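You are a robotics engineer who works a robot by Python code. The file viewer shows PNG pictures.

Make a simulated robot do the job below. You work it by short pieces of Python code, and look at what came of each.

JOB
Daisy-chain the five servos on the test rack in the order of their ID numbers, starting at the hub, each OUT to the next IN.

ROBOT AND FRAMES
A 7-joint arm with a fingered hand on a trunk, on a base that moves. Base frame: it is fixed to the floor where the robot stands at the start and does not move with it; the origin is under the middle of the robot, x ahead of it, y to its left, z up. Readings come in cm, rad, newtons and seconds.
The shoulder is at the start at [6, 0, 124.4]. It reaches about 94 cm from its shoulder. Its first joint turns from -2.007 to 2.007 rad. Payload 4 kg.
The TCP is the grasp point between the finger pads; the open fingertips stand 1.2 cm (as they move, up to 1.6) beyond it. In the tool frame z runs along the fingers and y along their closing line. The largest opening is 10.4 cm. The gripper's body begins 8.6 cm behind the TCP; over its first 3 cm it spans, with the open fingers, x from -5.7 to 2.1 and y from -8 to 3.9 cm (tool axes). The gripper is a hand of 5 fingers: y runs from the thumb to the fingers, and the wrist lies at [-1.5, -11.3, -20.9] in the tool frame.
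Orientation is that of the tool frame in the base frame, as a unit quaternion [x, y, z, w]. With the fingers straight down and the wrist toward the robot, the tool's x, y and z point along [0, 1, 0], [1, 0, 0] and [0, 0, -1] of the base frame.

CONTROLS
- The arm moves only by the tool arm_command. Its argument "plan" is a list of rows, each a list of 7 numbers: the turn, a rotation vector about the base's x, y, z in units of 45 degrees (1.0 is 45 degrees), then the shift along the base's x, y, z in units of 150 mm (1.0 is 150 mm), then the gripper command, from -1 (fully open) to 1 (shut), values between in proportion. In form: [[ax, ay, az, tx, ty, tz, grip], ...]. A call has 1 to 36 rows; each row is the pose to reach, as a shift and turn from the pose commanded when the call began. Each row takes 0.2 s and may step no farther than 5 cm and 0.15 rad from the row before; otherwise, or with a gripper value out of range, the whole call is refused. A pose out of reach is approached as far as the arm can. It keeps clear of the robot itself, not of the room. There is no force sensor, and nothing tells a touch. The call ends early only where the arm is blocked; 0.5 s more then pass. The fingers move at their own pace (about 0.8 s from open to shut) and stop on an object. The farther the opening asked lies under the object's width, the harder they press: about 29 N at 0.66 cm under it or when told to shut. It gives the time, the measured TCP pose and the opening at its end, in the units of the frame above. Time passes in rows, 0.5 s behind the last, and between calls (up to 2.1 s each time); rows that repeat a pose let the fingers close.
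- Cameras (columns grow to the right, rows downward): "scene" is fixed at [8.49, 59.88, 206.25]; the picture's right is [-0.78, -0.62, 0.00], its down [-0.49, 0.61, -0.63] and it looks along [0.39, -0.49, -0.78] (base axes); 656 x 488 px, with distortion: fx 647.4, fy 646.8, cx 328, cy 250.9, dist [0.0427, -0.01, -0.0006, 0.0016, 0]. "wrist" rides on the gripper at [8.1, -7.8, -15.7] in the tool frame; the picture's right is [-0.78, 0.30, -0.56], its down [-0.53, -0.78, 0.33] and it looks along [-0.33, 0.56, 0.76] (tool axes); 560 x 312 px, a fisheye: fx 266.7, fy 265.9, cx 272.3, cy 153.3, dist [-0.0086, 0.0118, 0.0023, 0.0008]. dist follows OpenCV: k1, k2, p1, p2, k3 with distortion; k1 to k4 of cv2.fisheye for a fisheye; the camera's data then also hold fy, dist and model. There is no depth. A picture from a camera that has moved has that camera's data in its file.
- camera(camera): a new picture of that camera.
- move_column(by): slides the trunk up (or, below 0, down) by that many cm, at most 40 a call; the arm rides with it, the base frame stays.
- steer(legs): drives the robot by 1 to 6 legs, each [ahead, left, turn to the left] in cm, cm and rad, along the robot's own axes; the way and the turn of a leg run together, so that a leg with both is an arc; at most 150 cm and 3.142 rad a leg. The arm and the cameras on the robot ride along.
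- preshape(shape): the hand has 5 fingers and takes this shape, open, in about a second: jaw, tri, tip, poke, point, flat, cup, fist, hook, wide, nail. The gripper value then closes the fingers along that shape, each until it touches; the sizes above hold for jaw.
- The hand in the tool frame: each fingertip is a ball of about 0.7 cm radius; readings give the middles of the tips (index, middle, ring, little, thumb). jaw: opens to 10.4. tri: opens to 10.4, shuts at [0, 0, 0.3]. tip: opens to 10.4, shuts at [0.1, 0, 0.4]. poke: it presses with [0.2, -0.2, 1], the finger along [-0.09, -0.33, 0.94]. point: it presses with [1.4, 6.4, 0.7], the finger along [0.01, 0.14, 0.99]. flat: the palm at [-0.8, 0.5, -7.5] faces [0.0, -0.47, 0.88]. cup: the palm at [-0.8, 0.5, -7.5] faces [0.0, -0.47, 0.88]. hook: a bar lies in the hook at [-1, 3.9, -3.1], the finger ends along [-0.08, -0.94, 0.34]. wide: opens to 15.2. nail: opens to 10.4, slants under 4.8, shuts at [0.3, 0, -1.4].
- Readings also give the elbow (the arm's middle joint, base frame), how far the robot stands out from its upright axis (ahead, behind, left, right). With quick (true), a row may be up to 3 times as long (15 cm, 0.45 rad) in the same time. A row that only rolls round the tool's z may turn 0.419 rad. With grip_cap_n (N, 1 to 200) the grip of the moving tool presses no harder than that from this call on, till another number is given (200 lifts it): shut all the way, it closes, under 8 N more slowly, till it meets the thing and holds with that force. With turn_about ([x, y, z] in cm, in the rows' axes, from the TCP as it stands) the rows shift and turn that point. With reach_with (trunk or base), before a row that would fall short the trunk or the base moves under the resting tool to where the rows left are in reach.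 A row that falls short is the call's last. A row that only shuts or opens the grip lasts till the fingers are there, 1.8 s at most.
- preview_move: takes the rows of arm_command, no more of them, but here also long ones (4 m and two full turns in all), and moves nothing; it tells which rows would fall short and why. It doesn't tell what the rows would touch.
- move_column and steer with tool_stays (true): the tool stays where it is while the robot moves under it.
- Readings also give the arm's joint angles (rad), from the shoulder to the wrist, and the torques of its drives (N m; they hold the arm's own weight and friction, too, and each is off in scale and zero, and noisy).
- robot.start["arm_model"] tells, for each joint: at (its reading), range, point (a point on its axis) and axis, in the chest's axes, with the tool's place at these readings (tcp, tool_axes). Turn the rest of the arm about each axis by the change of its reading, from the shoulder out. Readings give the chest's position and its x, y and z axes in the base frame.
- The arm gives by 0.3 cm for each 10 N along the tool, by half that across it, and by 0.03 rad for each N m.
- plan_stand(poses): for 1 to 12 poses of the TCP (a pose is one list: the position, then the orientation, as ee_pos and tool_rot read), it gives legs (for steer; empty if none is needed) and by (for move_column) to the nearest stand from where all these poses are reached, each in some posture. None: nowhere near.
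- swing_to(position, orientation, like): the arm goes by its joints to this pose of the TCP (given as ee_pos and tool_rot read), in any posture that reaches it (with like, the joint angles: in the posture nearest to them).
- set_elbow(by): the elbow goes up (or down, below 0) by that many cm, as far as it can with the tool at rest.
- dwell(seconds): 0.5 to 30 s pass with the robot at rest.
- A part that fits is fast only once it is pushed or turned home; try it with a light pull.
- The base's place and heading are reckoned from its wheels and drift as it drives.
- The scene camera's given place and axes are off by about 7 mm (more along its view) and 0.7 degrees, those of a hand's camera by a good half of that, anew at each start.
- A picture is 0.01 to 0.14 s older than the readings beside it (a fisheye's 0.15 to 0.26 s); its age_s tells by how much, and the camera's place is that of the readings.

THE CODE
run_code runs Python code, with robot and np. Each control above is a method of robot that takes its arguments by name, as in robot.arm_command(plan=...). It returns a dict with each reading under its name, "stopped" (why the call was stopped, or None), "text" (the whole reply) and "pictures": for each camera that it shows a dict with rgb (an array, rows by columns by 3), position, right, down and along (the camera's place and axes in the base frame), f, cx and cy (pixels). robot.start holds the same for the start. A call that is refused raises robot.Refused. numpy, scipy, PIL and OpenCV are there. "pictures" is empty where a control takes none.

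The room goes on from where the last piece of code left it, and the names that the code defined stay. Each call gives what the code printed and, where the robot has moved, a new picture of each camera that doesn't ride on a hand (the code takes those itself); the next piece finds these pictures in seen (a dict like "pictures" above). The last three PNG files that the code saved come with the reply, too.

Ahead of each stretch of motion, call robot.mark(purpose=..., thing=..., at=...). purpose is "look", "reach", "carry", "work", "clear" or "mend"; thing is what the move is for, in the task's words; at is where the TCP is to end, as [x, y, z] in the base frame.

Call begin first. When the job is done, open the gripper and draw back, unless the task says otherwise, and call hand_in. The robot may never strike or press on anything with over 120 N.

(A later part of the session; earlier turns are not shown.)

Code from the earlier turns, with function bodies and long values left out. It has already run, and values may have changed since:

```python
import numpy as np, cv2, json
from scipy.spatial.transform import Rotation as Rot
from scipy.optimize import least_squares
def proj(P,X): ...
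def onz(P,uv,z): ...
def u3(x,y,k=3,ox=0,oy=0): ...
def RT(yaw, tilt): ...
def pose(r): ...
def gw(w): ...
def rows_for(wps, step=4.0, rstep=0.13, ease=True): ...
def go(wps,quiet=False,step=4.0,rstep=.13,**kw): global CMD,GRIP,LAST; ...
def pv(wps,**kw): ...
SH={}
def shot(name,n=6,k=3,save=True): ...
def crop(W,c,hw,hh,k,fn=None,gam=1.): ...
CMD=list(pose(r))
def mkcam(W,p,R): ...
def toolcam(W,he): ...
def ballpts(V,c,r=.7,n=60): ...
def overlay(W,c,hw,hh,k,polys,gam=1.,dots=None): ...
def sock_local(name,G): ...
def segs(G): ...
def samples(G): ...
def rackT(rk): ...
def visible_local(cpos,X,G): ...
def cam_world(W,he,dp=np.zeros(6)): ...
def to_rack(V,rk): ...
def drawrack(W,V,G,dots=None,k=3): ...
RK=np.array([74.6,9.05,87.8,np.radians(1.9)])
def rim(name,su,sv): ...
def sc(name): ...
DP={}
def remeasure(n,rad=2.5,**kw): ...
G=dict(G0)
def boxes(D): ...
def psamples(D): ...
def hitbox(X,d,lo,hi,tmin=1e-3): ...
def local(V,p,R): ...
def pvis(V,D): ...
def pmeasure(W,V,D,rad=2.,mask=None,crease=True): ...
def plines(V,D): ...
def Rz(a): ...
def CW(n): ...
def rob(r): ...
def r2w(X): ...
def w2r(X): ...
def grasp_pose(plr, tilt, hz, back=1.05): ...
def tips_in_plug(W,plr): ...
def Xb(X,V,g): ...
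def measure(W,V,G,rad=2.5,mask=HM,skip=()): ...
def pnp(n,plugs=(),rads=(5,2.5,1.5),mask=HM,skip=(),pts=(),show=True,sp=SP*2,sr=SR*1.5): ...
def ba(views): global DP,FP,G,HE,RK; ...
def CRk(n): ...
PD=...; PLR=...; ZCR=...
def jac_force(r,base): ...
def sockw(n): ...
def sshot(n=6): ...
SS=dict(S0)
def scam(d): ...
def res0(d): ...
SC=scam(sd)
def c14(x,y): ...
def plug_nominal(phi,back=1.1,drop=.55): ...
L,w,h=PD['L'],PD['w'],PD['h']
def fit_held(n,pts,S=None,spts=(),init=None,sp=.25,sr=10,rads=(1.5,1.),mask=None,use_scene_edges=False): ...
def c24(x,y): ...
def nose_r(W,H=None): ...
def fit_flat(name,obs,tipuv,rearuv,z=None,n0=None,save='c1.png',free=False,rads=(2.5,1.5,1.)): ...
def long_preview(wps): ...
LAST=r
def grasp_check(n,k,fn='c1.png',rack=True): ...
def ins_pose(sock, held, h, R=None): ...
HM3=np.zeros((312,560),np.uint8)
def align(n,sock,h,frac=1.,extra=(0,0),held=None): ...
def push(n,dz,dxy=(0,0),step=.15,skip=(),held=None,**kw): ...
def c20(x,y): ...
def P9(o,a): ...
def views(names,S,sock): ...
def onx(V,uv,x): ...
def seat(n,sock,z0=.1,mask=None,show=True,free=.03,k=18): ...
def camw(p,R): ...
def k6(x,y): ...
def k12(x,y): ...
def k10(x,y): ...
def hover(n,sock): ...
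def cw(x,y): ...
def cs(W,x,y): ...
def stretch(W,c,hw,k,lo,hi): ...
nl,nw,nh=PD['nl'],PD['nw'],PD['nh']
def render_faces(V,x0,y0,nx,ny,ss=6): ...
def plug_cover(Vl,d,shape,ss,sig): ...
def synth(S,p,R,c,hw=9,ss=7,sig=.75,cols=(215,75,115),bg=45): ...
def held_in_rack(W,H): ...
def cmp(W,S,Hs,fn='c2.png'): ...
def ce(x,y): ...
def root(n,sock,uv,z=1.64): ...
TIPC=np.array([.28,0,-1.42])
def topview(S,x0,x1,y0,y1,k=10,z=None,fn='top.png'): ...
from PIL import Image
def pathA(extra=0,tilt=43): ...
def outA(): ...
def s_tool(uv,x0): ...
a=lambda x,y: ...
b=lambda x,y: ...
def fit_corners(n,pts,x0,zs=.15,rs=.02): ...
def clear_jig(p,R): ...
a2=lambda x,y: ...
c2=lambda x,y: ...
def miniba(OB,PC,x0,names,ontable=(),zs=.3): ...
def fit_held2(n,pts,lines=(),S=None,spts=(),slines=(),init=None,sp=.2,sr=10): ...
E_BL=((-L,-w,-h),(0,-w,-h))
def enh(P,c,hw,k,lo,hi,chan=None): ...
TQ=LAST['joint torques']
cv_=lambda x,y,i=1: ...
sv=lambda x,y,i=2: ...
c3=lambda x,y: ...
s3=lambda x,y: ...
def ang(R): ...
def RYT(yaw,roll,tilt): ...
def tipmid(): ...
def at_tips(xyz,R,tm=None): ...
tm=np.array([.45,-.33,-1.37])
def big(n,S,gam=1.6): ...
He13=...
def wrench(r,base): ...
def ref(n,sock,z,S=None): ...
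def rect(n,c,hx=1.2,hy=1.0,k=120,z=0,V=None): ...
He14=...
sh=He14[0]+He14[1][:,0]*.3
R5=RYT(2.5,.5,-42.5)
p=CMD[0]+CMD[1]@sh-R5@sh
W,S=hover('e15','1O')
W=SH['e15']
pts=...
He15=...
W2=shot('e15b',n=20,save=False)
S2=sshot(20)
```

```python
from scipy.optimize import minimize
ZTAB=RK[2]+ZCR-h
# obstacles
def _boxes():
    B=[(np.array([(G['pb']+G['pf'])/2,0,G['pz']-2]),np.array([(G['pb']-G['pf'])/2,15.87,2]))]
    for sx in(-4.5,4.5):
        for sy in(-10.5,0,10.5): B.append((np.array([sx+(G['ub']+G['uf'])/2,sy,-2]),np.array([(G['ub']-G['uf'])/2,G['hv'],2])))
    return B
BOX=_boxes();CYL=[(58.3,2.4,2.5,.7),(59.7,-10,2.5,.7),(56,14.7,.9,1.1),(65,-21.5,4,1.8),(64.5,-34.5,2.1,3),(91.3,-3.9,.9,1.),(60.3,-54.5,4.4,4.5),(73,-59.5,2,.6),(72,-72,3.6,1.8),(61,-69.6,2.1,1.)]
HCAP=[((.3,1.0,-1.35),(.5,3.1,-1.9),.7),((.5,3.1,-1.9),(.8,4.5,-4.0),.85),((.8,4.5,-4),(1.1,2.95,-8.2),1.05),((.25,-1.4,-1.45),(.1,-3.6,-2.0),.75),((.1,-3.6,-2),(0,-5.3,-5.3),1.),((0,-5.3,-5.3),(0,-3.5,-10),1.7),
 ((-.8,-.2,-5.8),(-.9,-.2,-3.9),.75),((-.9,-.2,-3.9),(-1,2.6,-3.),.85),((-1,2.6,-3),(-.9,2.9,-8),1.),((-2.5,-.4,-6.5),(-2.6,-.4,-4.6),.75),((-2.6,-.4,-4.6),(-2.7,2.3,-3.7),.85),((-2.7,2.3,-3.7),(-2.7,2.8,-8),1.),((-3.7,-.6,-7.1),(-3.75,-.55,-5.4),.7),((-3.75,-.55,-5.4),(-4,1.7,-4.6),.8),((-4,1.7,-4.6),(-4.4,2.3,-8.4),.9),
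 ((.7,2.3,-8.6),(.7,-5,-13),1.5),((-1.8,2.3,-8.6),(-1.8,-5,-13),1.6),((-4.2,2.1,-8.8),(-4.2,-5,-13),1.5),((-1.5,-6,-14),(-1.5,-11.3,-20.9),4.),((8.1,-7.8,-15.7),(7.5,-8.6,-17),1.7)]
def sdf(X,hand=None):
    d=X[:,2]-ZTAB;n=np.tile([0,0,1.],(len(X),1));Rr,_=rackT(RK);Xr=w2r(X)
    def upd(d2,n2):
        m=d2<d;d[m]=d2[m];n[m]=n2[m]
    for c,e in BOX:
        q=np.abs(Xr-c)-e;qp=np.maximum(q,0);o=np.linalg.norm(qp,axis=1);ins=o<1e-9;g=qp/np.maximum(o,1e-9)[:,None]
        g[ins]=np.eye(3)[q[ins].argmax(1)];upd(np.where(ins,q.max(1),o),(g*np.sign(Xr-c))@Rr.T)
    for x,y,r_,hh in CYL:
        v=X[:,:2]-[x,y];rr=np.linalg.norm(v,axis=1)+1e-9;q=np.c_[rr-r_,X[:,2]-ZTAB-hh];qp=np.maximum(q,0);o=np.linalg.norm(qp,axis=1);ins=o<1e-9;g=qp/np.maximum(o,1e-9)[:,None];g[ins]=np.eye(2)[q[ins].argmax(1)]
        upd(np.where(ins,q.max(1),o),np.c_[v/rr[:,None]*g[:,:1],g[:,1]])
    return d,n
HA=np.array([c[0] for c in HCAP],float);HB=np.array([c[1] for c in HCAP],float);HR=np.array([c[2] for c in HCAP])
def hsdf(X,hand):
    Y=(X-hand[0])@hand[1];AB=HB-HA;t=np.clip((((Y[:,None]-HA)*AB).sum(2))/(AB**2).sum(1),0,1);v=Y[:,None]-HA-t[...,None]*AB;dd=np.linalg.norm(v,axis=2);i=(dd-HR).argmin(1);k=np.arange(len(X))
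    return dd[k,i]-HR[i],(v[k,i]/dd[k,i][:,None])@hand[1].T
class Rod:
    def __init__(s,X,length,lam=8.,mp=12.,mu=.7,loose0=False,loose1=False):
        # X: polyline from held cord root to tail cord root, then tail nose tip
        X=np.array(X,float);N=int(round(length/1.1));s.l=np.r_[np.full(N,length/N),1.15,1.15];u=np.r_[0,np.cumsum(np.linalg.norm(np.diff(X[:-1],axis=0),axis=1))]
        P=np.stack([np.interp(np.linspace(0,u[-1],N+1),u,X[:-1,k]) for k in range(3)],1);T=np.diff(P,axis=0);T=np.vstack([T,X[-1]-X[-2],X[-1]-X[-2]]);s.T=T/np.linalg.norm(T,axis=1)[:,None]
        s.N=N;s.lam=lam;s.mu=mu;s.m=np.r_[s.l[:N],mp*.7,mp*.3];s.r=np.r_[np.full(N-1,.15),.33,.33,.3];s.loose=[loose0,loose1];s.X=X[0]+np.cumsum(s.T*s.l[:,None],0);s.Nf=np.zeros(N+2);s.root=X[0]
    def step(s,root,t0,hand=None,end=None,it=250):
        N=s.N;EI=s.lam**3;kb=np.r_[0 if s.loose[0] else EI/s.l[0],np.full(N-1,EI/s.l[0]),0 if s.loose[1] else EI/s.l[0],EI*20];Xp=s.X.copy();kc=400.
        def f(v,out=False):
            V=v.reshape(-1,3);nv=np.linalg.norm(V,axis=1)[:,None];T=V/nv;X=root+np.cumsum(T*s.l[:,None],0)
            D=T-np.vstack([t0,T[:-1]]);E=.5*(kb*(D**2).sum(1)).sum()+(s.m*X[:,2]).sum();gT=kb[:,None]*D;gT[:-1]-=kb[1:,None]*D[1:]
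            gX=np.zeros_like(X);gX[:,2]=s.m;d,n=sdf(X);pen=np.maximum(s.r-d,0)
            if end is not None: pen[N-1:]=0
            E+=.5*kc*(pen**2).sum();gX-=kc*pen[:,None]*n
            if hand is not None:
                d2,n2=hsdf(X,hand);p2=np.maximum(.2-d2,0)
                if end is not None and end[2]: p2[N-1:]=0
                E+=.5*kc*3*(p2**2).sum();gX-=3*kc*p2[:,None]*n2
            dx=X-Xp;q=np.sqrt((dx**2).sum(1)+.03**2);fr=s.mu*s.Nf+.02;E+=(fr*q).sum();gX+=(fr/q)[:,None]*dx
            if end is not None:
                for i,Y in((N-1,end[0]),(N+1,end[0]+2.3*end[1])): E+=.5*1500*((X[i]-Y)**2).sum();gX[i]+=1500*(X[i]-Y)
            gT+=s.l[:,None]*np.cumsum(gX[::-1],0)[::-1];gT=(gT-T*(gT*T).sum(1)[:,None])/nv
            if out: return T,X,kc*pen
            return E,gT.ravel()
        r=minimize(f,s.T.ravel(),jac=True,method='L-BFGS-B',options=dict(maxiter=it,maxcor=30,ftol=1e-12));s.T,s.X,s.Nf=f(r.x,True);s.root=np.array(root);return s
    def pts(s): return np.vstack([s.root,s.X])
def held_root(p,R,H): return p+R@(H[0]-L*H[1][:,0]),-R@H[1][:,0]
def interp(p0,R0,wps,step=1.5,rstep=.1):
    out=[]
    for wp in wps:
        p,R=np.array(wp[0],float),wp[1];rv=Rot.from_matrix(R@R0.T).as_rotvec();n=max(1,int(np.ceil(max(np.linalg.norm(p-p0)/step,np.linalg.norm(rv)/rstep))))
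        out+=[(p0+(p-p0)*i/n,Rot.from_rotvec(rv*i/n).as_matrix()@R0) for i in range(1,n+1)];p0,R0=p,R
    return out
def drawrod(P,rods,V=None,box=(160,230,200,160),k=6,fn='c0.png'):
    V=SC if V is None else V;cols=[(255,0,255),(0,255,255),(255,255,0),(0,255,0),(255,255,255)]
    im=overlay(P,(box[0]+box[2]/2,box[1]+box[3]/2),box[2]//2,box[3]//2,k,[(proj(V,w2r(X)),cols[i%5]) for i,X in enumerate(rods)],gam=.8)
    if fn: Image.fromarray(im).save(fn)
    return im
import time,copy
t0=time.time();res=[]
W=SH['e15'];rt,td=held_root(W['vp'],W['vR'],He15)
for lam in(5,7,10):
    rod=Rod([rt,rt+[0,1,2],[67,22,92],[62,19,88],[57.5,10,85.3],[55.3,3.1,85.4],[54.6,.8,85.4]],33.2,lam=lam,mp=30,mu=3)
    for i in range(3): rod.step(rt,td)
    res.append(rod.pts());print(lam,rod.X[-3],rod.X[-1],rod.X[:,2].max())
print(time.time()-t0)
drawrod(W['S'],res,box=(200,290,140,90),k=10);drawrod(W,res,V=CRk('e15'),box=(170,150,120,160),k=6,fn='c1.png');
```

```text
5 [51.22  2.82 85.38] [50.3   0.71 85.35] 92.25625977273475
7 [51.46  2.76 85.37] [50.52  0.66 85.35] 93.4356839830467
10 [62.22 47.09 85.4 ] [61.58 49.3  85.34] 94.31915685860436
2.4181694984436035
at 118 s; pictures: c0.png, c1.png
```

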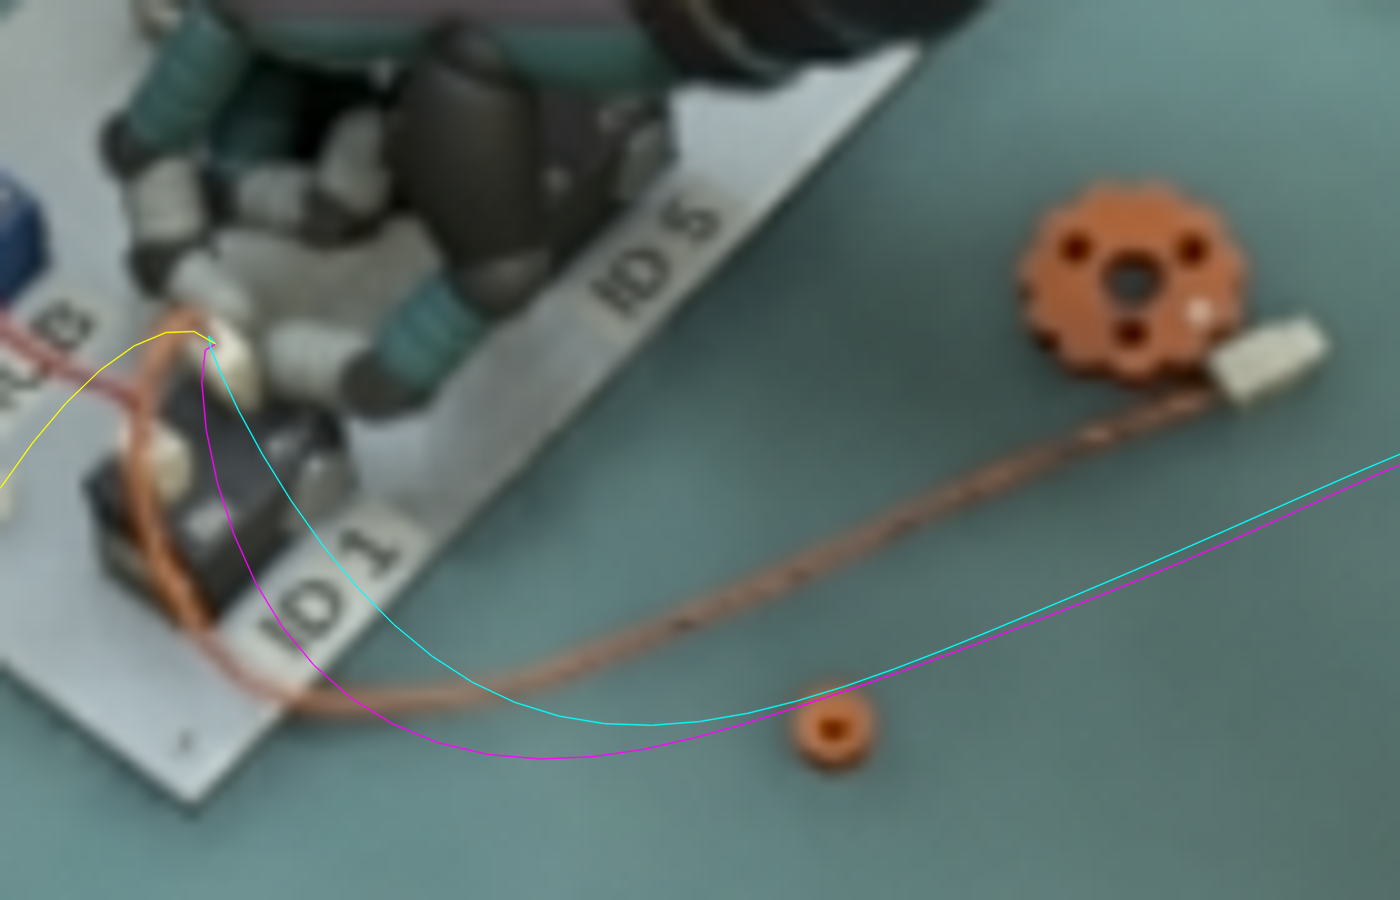

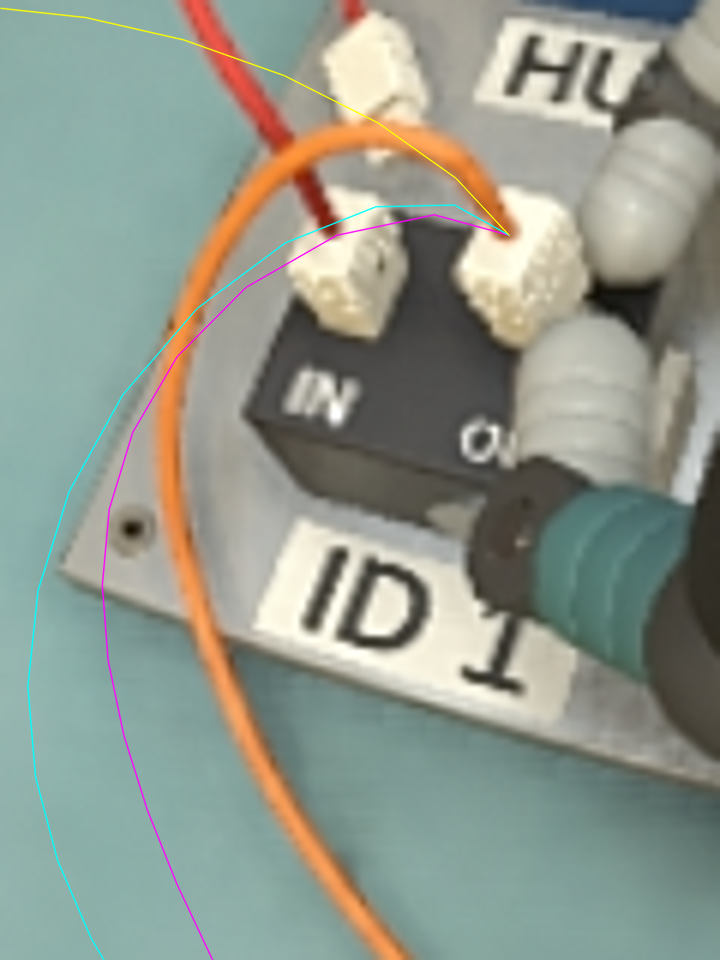

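```python
res=[]
for lam in(4.5,6.5,9,14):
    rod=Rod([rt+1.5*td,rt+[0,1.5,3],[67,22,92],[62,19,88],[57.5,10,85.3],[55.3,3.1,85.4],[54.6,.8,85.4]],31.7,lam=lam,mp=8,mu=.8)
    for i in range(4): rod.step(rt+1.5*td,td,end=(np.array([55.35,3.1,85.4]),np.array([-.3,-.95,0]),False),it=600)
    res.append(np.vstack([rt,rod.pts()]));print(lam,rod.X[-3],rod.X[-1],rod.X[:,2].max())
a_=drawrod(W['S'],res,box=(200,290,140,90),k=10);b_=drawrod(W,res,V=CRk('e15'),box=(170,150,120,160),k=6,fn='c1.png');
```

```text
4.5 [55.35  3.1  85.39] [54.66  0.91 85.4 ] 93.35377047888734
6.5 [55.35  3.1  85.39] [54.66  0.91 85.4 ] 94.42412555147007
9 [55.34  3.11 85.39] [54.67  0.91 85.4 ] 95.97456749675345
14 [55.31  3.11 85.48] [54.69  0.9  85.32] 97.9426916299849
at 118 s; pictures: c0.png, c1.png
```

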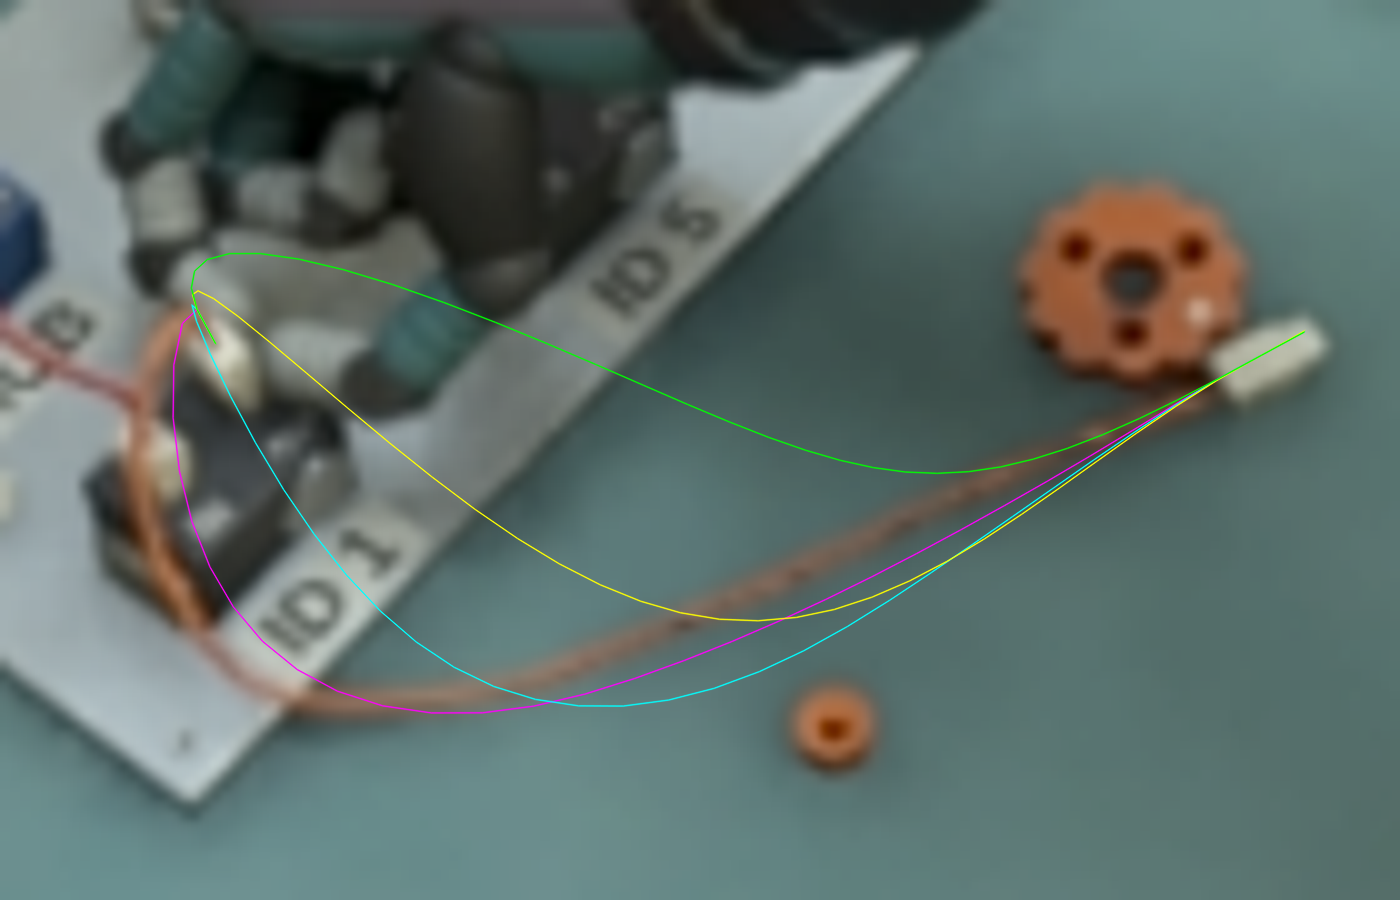

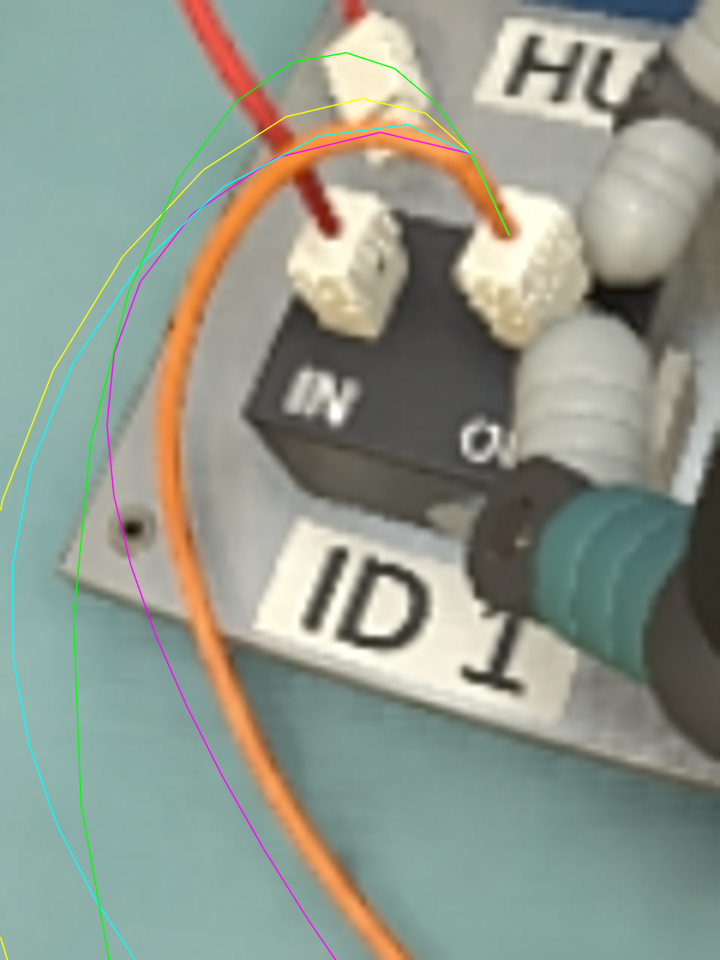

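```python
def mkrod(lam=4.):
    rod=Rod([rt+1.5*td,rt+[0,1.5,2],[68,22.5,90],[63,20,86],[57.5,10,85.3],[55.3,3.1,85.4],[54.6,.8,85.4]],31.7,lam=lam,mp=8,mu=.8)
    for i in range(3): rod.step(rt+1.5*td,td,end=(np.array([55.25,3.1,85.4]),np.array([-.3,-.95,0]),False),it=500)
    return rod
rod0=mkrod()
def run(rod,p0,R0,wps,H,stub=1.5,end=None,every=None):
    rod=copy.deepcopy(rod);snaps=[]
    for wp in wps:
        for p,R in interp(p0,R0,[wp]):
            r_,t_=held_root(p,R,H);rod.step(r_+stub*t_,t_,hand=(p,R),end=end,it=150)
        p0,R0=np.array(wp[0],float),wp[1];snaps.append(rod.pts())
    d=rod.X[-1]-rod.X[-3];print('tail',rod.X[-3],'psi',np.degrees(np.arctan2(d[1],d[0])).round(0));return rod,snaps
def topdraw(rods,S,box=(38,104,-20,42),k=12,fn='top.png'):
    topview(S,*box,k=k,fn=fn);im=np.array(Image.open(fn));cols=[(255,0,255),(0,255,255),(255,255,0),(0,255,0),(255,255,255),(255,128,0),(0,0,255)]
    for i,X in enumerate(rods):
        P=np.c_[(box[3]-X[:,1])*k,(box[1]-X[:,0])*k].astype(np.int32);cv2.polylines(im,[P],False,cols[i%7],1,cv2.LINE_AA);cv2.polylines(im,[P[-3:]],False,cols[i%7],4,cv2.LINE_AA)
    Image.fromarray(im).save(fn);return im
Hn=plug_nominal(50,1.25,.4);ims=[]
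for P,yw in(((50,27),0),((48,30),15),((52,30),25)):
    wps=[(CMD[0]+[0,0,3],CMD[1]),([63,20,96],RT(2,-25)),([P[0]+2,P[1]-1,94],RT(yw,20)),([P[0],P[1],88],RT(yw,45)),([P[0],P[1],85.3],RT(yw,48))]
    r1,s1=run(rod0,CMD[0],CMD[1],wps,He15)
    pi2,Ri2=ins_pose('1O',Hn,.3)
    wb=[([P[0],P[1],88.5],RT(yw,48)),([P[0]+6,P[1]-3,95],RT(yw/2,0)),([66,18.5,95],Ri2),(pi2,Ri2)]
    r2,s2=run(r1,np.array(wps[-1][0]),wps[-1][1],wb,Hn)
    ims.append(topdraw([rod0.pts(),s1[2],s1[-1],s2[1],s2[-1]],SS,box=(40,80,-6,40),k=11))
Image.fromarray(np.hstack(ims)).save('top.png')
```

```text
tail [55.35  3.95 85.39] psi -101.0
tail [55.32  3.97 85.39] psi -97.0
tail [54.89  7.51 85.39] psi -82.0
tail [54.79  7.58 85.39] psi -76.0
tail [55.29  6.13 85.39] psi -89.0
tail [55.25  6.25 85.39] psi -86.0
at 118 s; pictures: top.png
```

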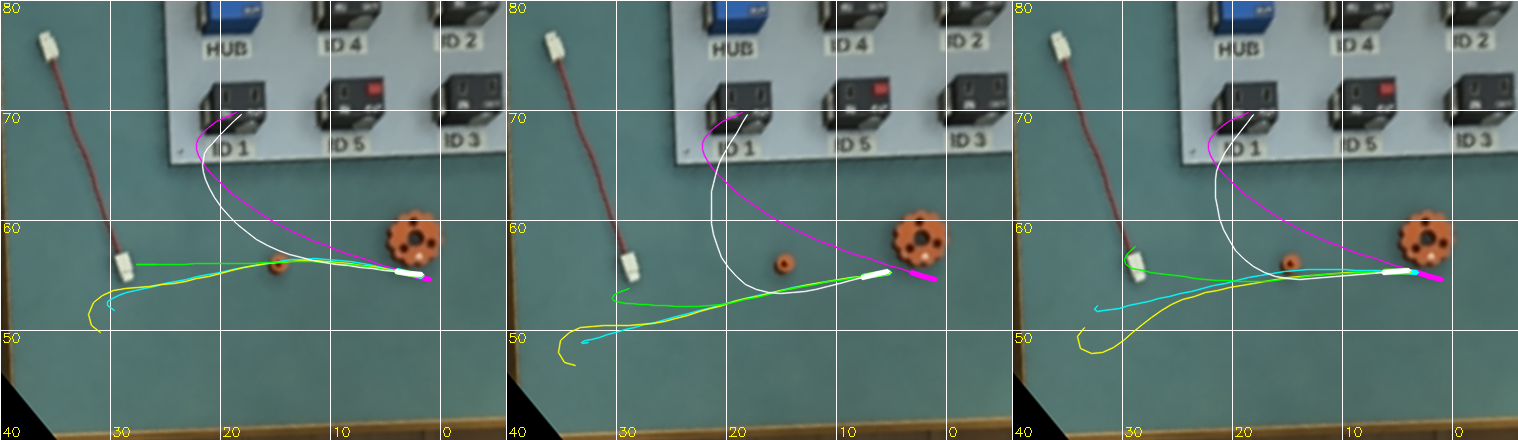

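```python
ims=[]
for A_,P,yw in(((52,26,101),(57,30),60),((50,27,102),(55,30),75),((49,25,104),(56,28),60)):
    wps=[(CMD[0]+[0,0,3],CMD[1]),([62,20,99],RT(10,-25)),(A_,RT(yw*.7,15)),([P[0]-1,P[1]+.5,90],RT(yw,42)),([P[0],P[1],85.3],RT(yw,45))]
    r1,s1=run(rod0,CMD[0],CMD[1],wps,He15)
    wb=[([P[0],P[1],88.5],RT(yw,48)),([P[0]+4,P[1]-4,94],RT(yw/2,0)),([66,18.5,95],Ri2),(pi2,Ri2)]
    r2,s2=run(r1,np.array(wps[-1][0]),wps[-1][1],wb,Hn)
    for s in s1+s2:
        i=np.argmin(np.linalg.norm(s[:,:2]-[56,14.7],axis=1));print((s[i]-[56,14.7,ZTAB]).round(1),end='')
    print()
    ims.append(topdraw([s1[1],s1[2],s1[-1],s2[1],s2[-1]],SS,box=(40,80,-6,40),k=11))
Image.fromarray(np.hstack(ims)).save('top.png')
```

```text
tail [54.32  7.56 85.39] psi -75.0
tail [54.21  7.58 85.39] psi -69.0
[ 2.9 -1.3  0.1][ 2.7 -0.2  1.3][-3.3 -0.9  0.3][-3.3 -0.8  0.1][-3.3 -0.8  0.1][-3.3 -0.8  0.1][-3.4 -0.8  0.1][-3.6 -0.8  0.1][-3.6  0.3  0.1]
tail [53.54  9.25 85.39] psi -69.0
tail [53.37  9.19 85.39] psi -59.0
[ 2.9 -1.3  0.1][ 2.7 -0.2  1.3][-4.  -1.4  0.2][-4.  -1.4  0.1][-4.  -1.4  0.1][-4.  -1.4  0.1][-4.  -1.4  0.1][-4.5 -1.6  0.1][-4.6 -1.6  0.1]
tail [53.23  9.71 85.39] psi -68.0
tail [53.05  9.65 85.39] psi -58.0
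[ 2.9 -1.3  0.1][ 2.7 -0.2  1.3][-4.  -2.   0.4][-4.  -2.   0.2][-4.  -2.   0.2][-4.  -2.   0.2][-3.9 -1.9  0.2][-4.4 -2.1  0.2][-4.5 -2.2  0.2]
at 118 s; pictures: top.png
```

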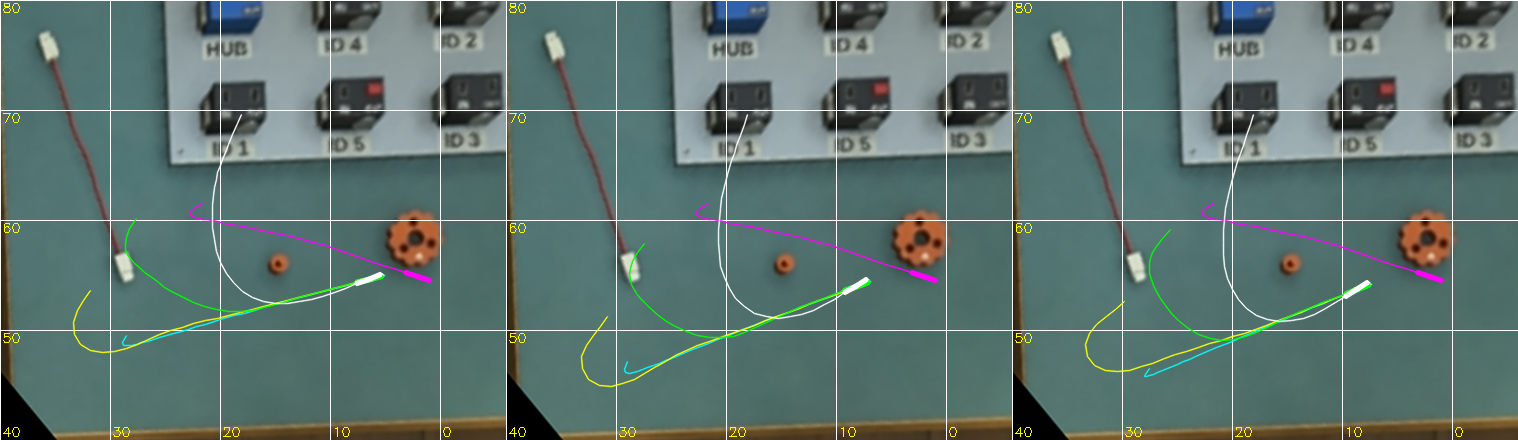

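```python
H=He15;yw=60
nax=H[1][:,0];phi=np.degrees(np.arctan2(-nax[0],nax[2]));print('phi',phi)
Rl=RT(yw,42);P=np.array([57.,29,ZTAB+1.9])
wps=[(CMD[0]+[0,0,2.4],None,1.,.8),([62,20,99],RT(10,-25),1.),([52,25,101],RT(42,15),1.),([55.5,29.3,90.5],Rl,1.,3.),(P-Rl@TIPC,Rl,1.,1.5)]
pv(wps,rstep=.12)
robot.mark(purpose='mend',thing='orange lead plug, regrip on the table',at=[57,29,85.2])
r=go(wps,rstep=.12,grip_cap_n=10)
W=shot('f1');S=sshot();pnp('f1',mask=HM3,show=False);topview(S,40,86,-8,42,k=16)
```

```text
phi 49.83858673519306
23 every row is in reach
fingertips at the last pose, as now bent (base frame): [[57.3, 29.6, 86.7], [54.9, 30.0, 90.9], [55.6, 29.3, 92.5], [55.9, 28.9, 93.7], [56.2, 27.8, 86.8]]
t 123.1 n 23 pos [57.81 28.67 86.03] err [-0.19  0.25 -0.07] roterr [-0.18  0.19 -0.13] w 0.0 q [-1.63  1.15 -0.72  2.13  0.34 -0.54 -0.18] tips [0.75, 0.13, -1.54] [0.27, -0.71, -1.54] chest [17.01, 0.27, 116.35]
f1 edges 10 med 0.21 dp [-0.03 -0.09  0.05] [ 0.    0.02 -0.03] TCP [57.78 28.58 86.08] minus cmd [-0.22  0.16 -0.03] [-0.18  0.2  -0.16]
at 123 s; pictures: scene, w_f1.png, top.png
```

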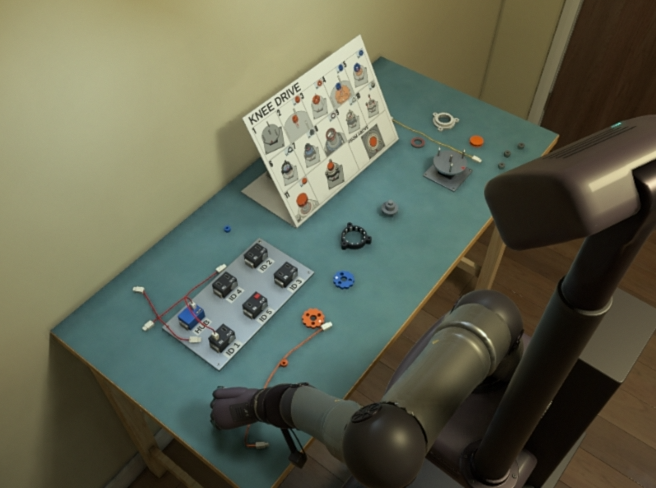

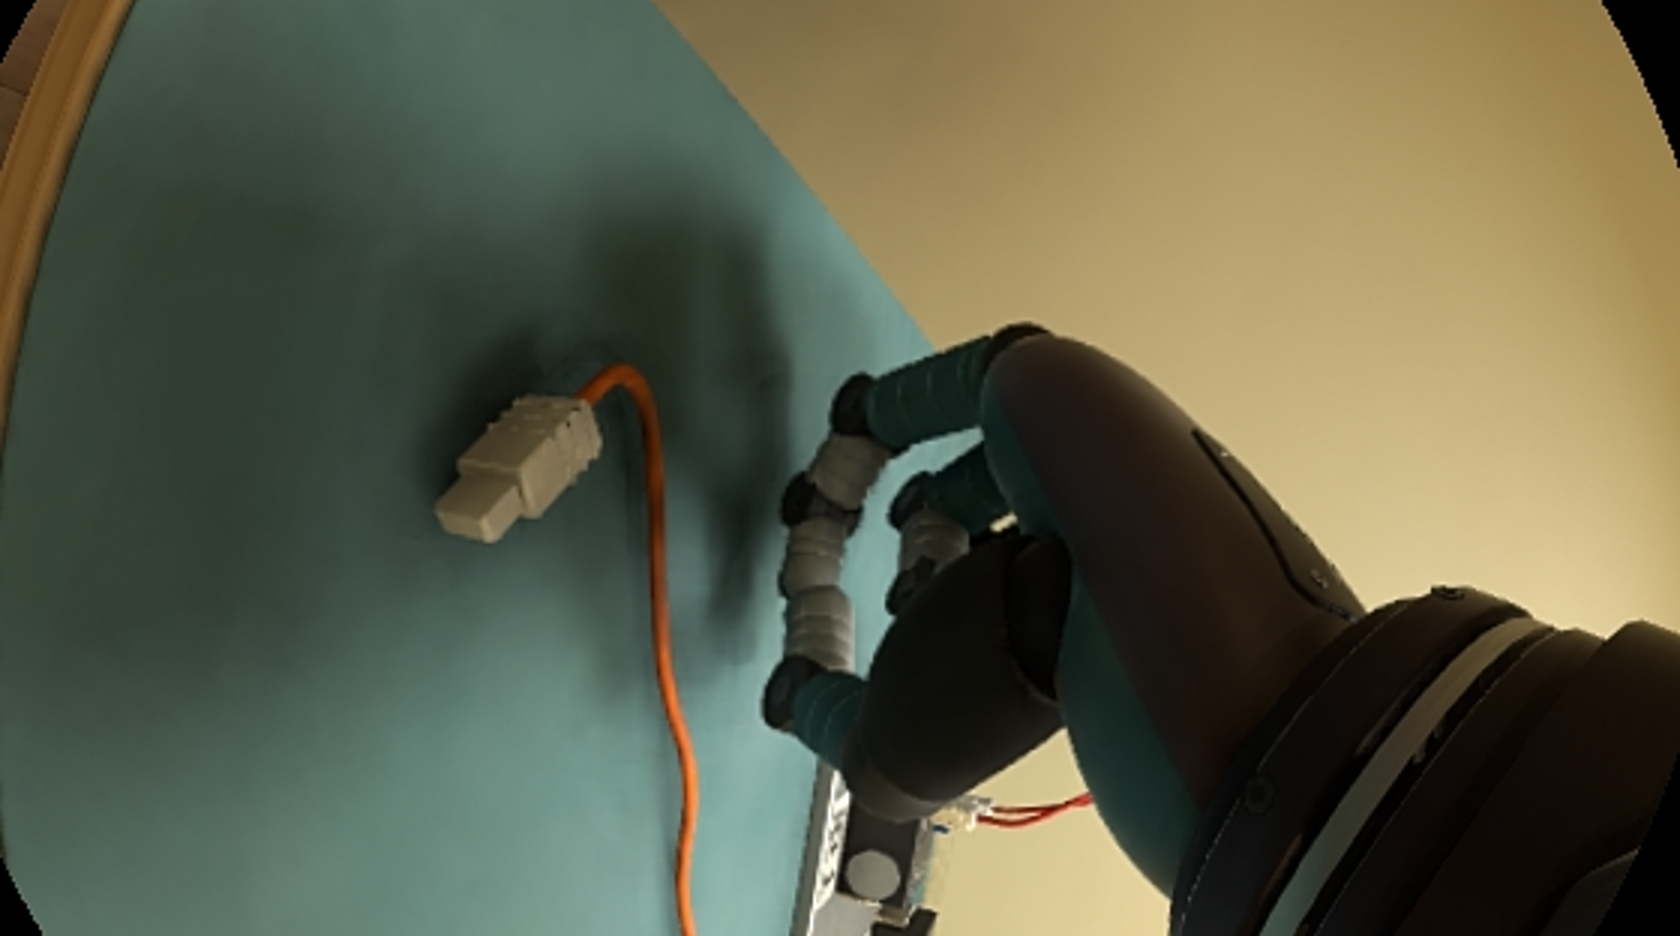

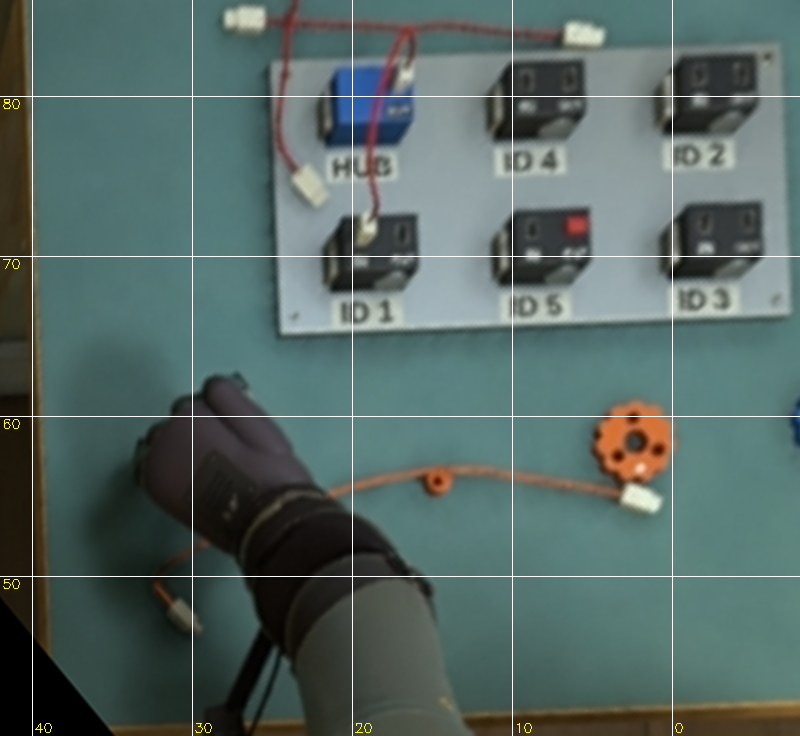

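```python
W=SH['f1'];DP['f1']=np.zeros(6);W['vp'],W['vR']=W['tp'].copy(),W['tR'].copy();W['S']=S
crop(W,(180,150),45,40,12,'c0.png',gam=.55);crop(S,(257,442),16,14,28,'c1.png',gam=.55);print(LAST['text'])
```

```text
c0.png origin 135 110 k 12
c1.png origin 241 428 k 28
clock: 123.1
ee_pos: [57.81, 28.67, 86.03]
tool_rot: [0.242, 0.902, -0.095, 0.345]
gripper_width: 0.0
shape: nail
fingertips: [[0.75, 0.13, -1.54], [-0.89, -0.17, -5.92], [-2.49, -0.44, -6.49], [-3.7, -0.61, -7.05], [0.27, -0.71, -1.54]]
joint angles: [-1.632, 1.154, -0.719, 2.135, 0.344, -0.539, -0.183]
joint torques: [-0.23, -15.92, -4.02, -0.76, 0.39, -1.11, -0.02]
elbow: [21.16, 32.14, 130.4]
joints allow a turn about the tool's z of: [0.349, -4.014]
trunk travel left (down, up): [-74.4, 24.6]
robot x, y, heading: [16.89, -0.25, 0.007]
stands out: [42.9, 27.6, 39.1, 27.6]
chest position: [17.01, 0.27, 116.35]
chest axes: [[1.0, -0.0006, -0.0004], [0.0006, 1.0, -0.0021], [0.0004, 0.0021, 1.0]]
at 123 s; pictures: c0.png, c1.png
```

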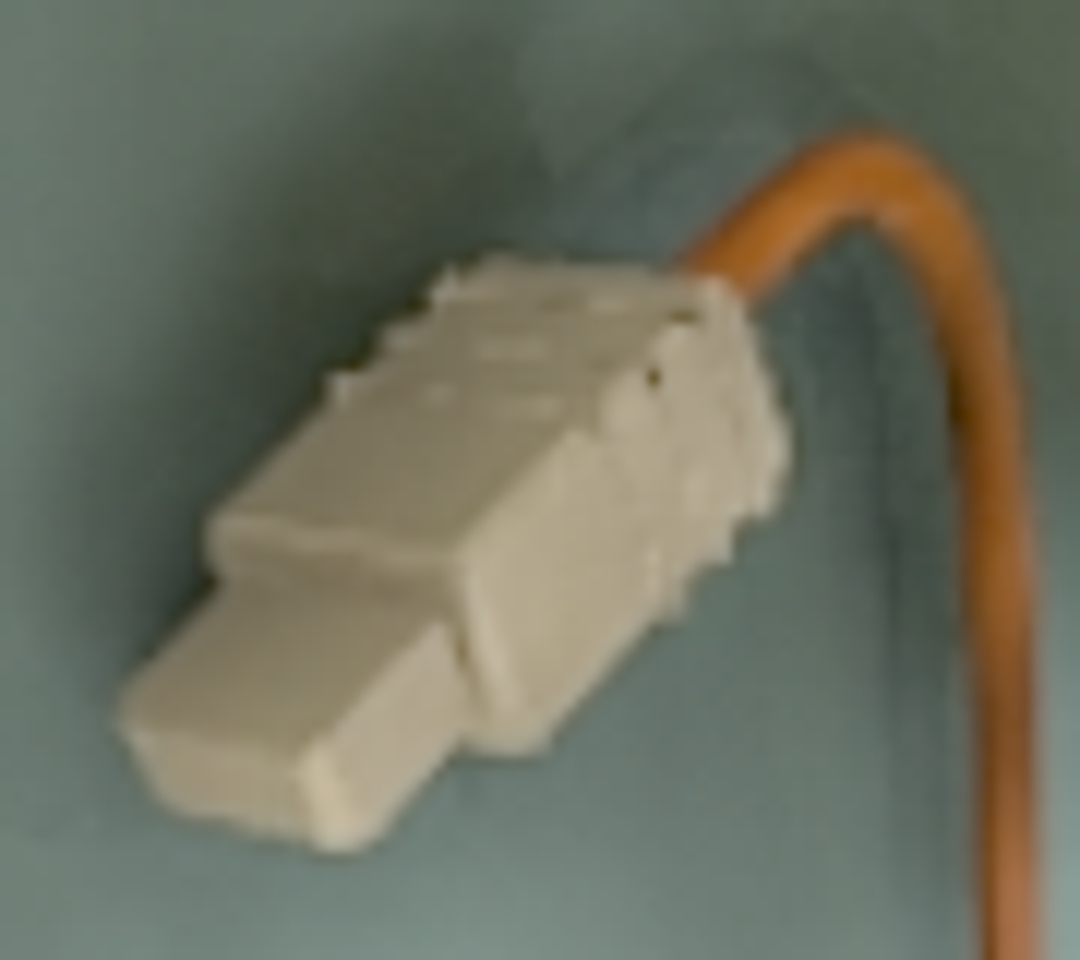

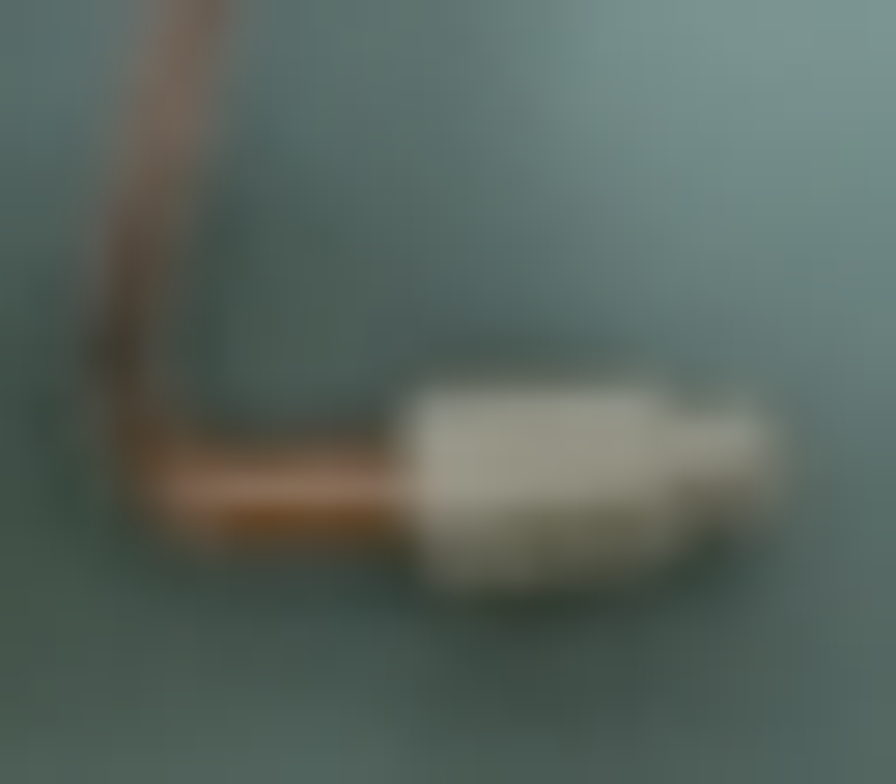

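```python
cc=lambda x,y:u3(x,y,12,135,110);ss=lambda x,y:u3(x,y,28,241,428)
V=CRk('f1')
# plug frame: x nose, y up (width), z = x cross y
def corners(d):
    L_,w_,h_,nl_,nw_,nh_=d
    return lambda s:[((0,-w_,s*h_),cc(203,530)),((0,w_,s*h_),cc(458,560)),((0,w_,-s*h_),cc(540,760)),((-L_,-w_,s*h_),cc(485,255)),((-L_,w_,s*h_),cc(738,278)),((-L_,w_,-s*h_),cc(798,455)),((nl_,-nw_,s*nh_),cc(112,718)),((nl_,nw_,s*nh_),cc(308,768)),((nl_,nw_,-s*nh_),cc(355,858)),((nl_,-nw_,-s*nh_),cc(170,810)),((0,nw_,s*nh_),cc(445,618))]
d0=np.array([L,w,h,nl,nw,nh])
def PRs(x): return x[:3],Rot.from_euler('ZYX',[x[3],x[4],x[5]]).as_matrix()
best=None
for s in(1,-1):
    def res(x):
        d=x[6:];p,R=PRs(x);Vl=local(V,p,R);Vs=local(SC,p,R)
        r=[(proj(Vl,np.array(X,float))[0]-uv)/.6 for X,uv in corners(d)(s)]
        r+=[(proj(Vs,[-d[0],0,0])[0]-ss(410,495))/.6,(proj(Vs,[d[3],0,0])[0]-ss(785,470))/.6,(d-d0)/np.array([.03,.03,.03,.06,.05,.05]),[((p+R@[-.8,-d[1],0])[2]-(ZCR-h))/.1]]
        return np.concatenate(r)
    sol=least_squares(res,np.r_[w2r(np.array([47.,30,85.7])),np.radians(-140),0,np.pi/2,d0])
    if best is None or sol.cost<best[0].cost: best=(sol,s)
sol,s=best;x=sol.x;p,R=PRs(x);print(s,sol.cost,sol.fun.round(1));print('world',r2w(p),'psi',np.degrees(x[3]+RK[3]),'pitch,roll',np.degrees(x[4:6]),'dims',x[6:],'old',d0)
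Image.fromarray(overlay(W,(180,150),45,40,12,plines(local(V,p,R),dict(zip(['L','w','h','nl','nw','nh'],x[6:]))),gam=.55)).save('c0.png');O2side=(p,R)
print('cord',[r2w(onz(SC,ss(*xy),ZCR+dz)[0]).round(1) for xy,dz in(((410,495),.3),((180,490),.3),((115,340),.1),((180,0),-.1))])
```

```text
1 6.22503297670455 [-0.2  0.   0.   1.4  0.  -0.5 -0.1  0.2  0.2 -0.2  0.4  0.1  0.4  0.5  0.  -0.6  0.  -0.1 -1.1  0.2  0.1 -0.7 -0.   0.7 -1.7 -0.1 -0.3 -0.8  1.6 -0.  -0.6
  0.   0.5]
world [46.92 30.25 85.71] psi -133.9589649410311 pitch,roll [ 0.27 90.98] dims [1.63 0.59 0.38 0.73 0.45 0.19] old [1.64 0.61 0.33 0.73 0.48 0.19]
cord [array([48.1, 31.4, 85.7]), array([49.3, 32.3, 85.7]), array([50.5, 31.8, 85.5]), array([51.9, 29.7, 85.3])]
at 123 s; pictures: c0.png
```

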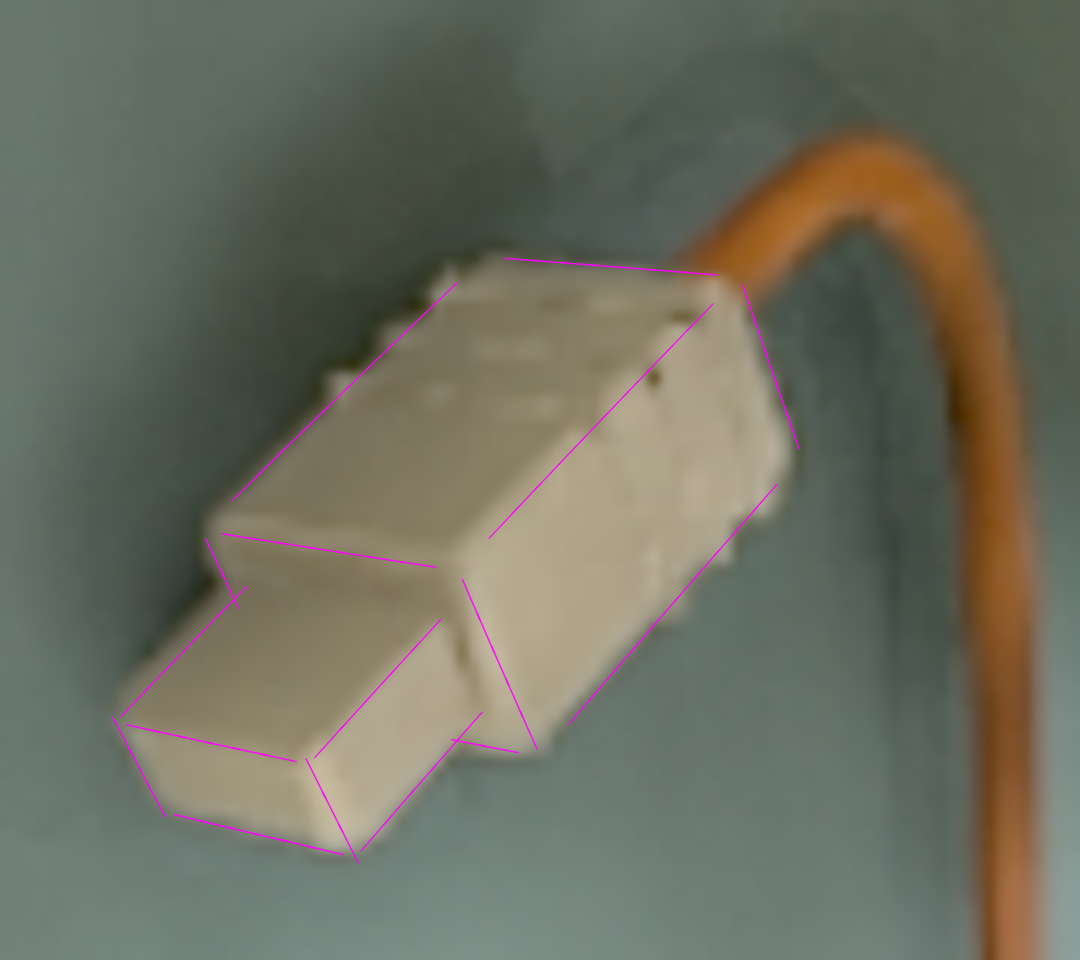

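```python
ZT0=ZCR-h
PD['h']=h=.37;PD['w']=w=.6;PD['nw']=nw=.46;PD['L']=L=1.63;ZCR=ZT0+h-.01;ZTAB=RK[2]+ZCR-h
E_BL=((-L,-w,-h),(0,-w,-h));E_TR=((-L,w,h),(0,w,h));E_TL=((-L,-w,h),(0,-w,h))
c=proj(SC,w2r(np.array([55,2,85.4])))[0]
a_=onz(SC,c,ZCR)
fit_flat('O1',[S],proj(SC,w2r(np.array([54.55,.75,85.45])))[0],proj(SC,w2r(np.array([55.25,3.1,85.4])))[0])
def plug_pt(k,X): return r2w(PLR[k][:3]+Rz(PLR[k][3])@np.array(X,float))
ia,ta=plug_pt('O1',[nl+.7,.3,0]),plug_pt('O1',[-L-.6,-.72,0]);mid=(ia+ta)/2;yaw=np.degrees(np.arctan2(*(ia-ta)[[1,0]]));print(ia,ta,mid,yaw,np.linalg.norm(ia-ta)-1.4)
Rs=RT(yaw,25);ps=np.r_[mid[:2],ZTAB+4.5]-Rs@TIPC
wps=[(CMD[0]+[0,-1,5],RT(52,40),gw(1.5)),([57,14,95],RT(-20,30),gw(3)),(ps+[0,1.5,2],RT(yaw+10,25),gw(3.6)),(ps,Rs,gw(3.6),2.)]
pv(wps,rstep=.145)
```

```text
O1 len 2.44 rack [-20.09  -6.62] -3.27 world [54.63  1.62 85.43] psi -106.7 pitch,roll [-0.01  0.02]
[54.5   0.17 85.43] [54.58  3.97 85.43] [54.54  2.07 85.43] -91.1487559624197 2.400999861859302
21 every row is in reach
fingertips at the last pose, as now bent (base frame): [[54.9, 1.9, 89.3], [55.3, 2.3, 94.0], [54.1, 2.6, 95.2], [53.2, 2.7, 96.2], [54.5, 2.8, 89.6]]
at 123 s; pictures: scene, c1.png
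```

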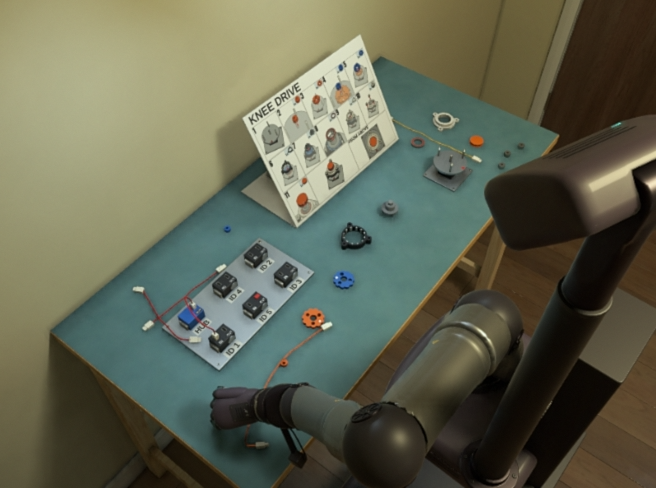

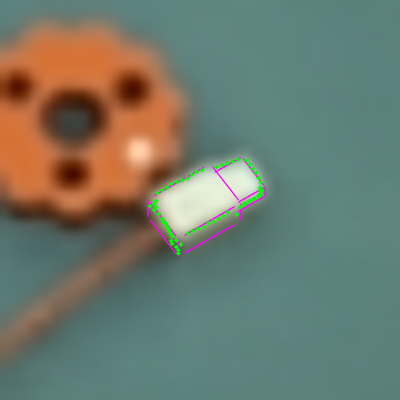

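```python
robot.mark(purpose='reach',thing='orange lead, tail plug beside the gear',at=[54.5,2,84.8])
r=go(wps,rstep=.145,grip_cap_n=3)
W=shot('f2');S=sshot();W['S']=S;DP['f2']=np.zeros(6);W['vp'],W['vR']=W['tp'].copy(),W['tR'].copy()
V=local(CRk('f2'),PLR['O1'][:3],Rz(PLR['O1'][3]));Image.fromarray(overlay(W,proj(V,[0,0,0])[0],36,36,12,plines(V,PD),gam=.9)).save('c1.png')
```

```text
t 129.8 n 21 pos [53.65  2.17 88.23] err [-0.04  0.09 -0.16] roterr [-0.02 -0.04 -0.02] w 3.53 q [-0.39  0.84 -0.07  1.88  2.67 -1.09 -1.  ] tips [0.18, 2.44, -1.29] [0.14, -2.63, -1.42] chest [17.12, 0.2, 116.47]
at 130 s; pictures: scene, w_f2.png, c1.png
```

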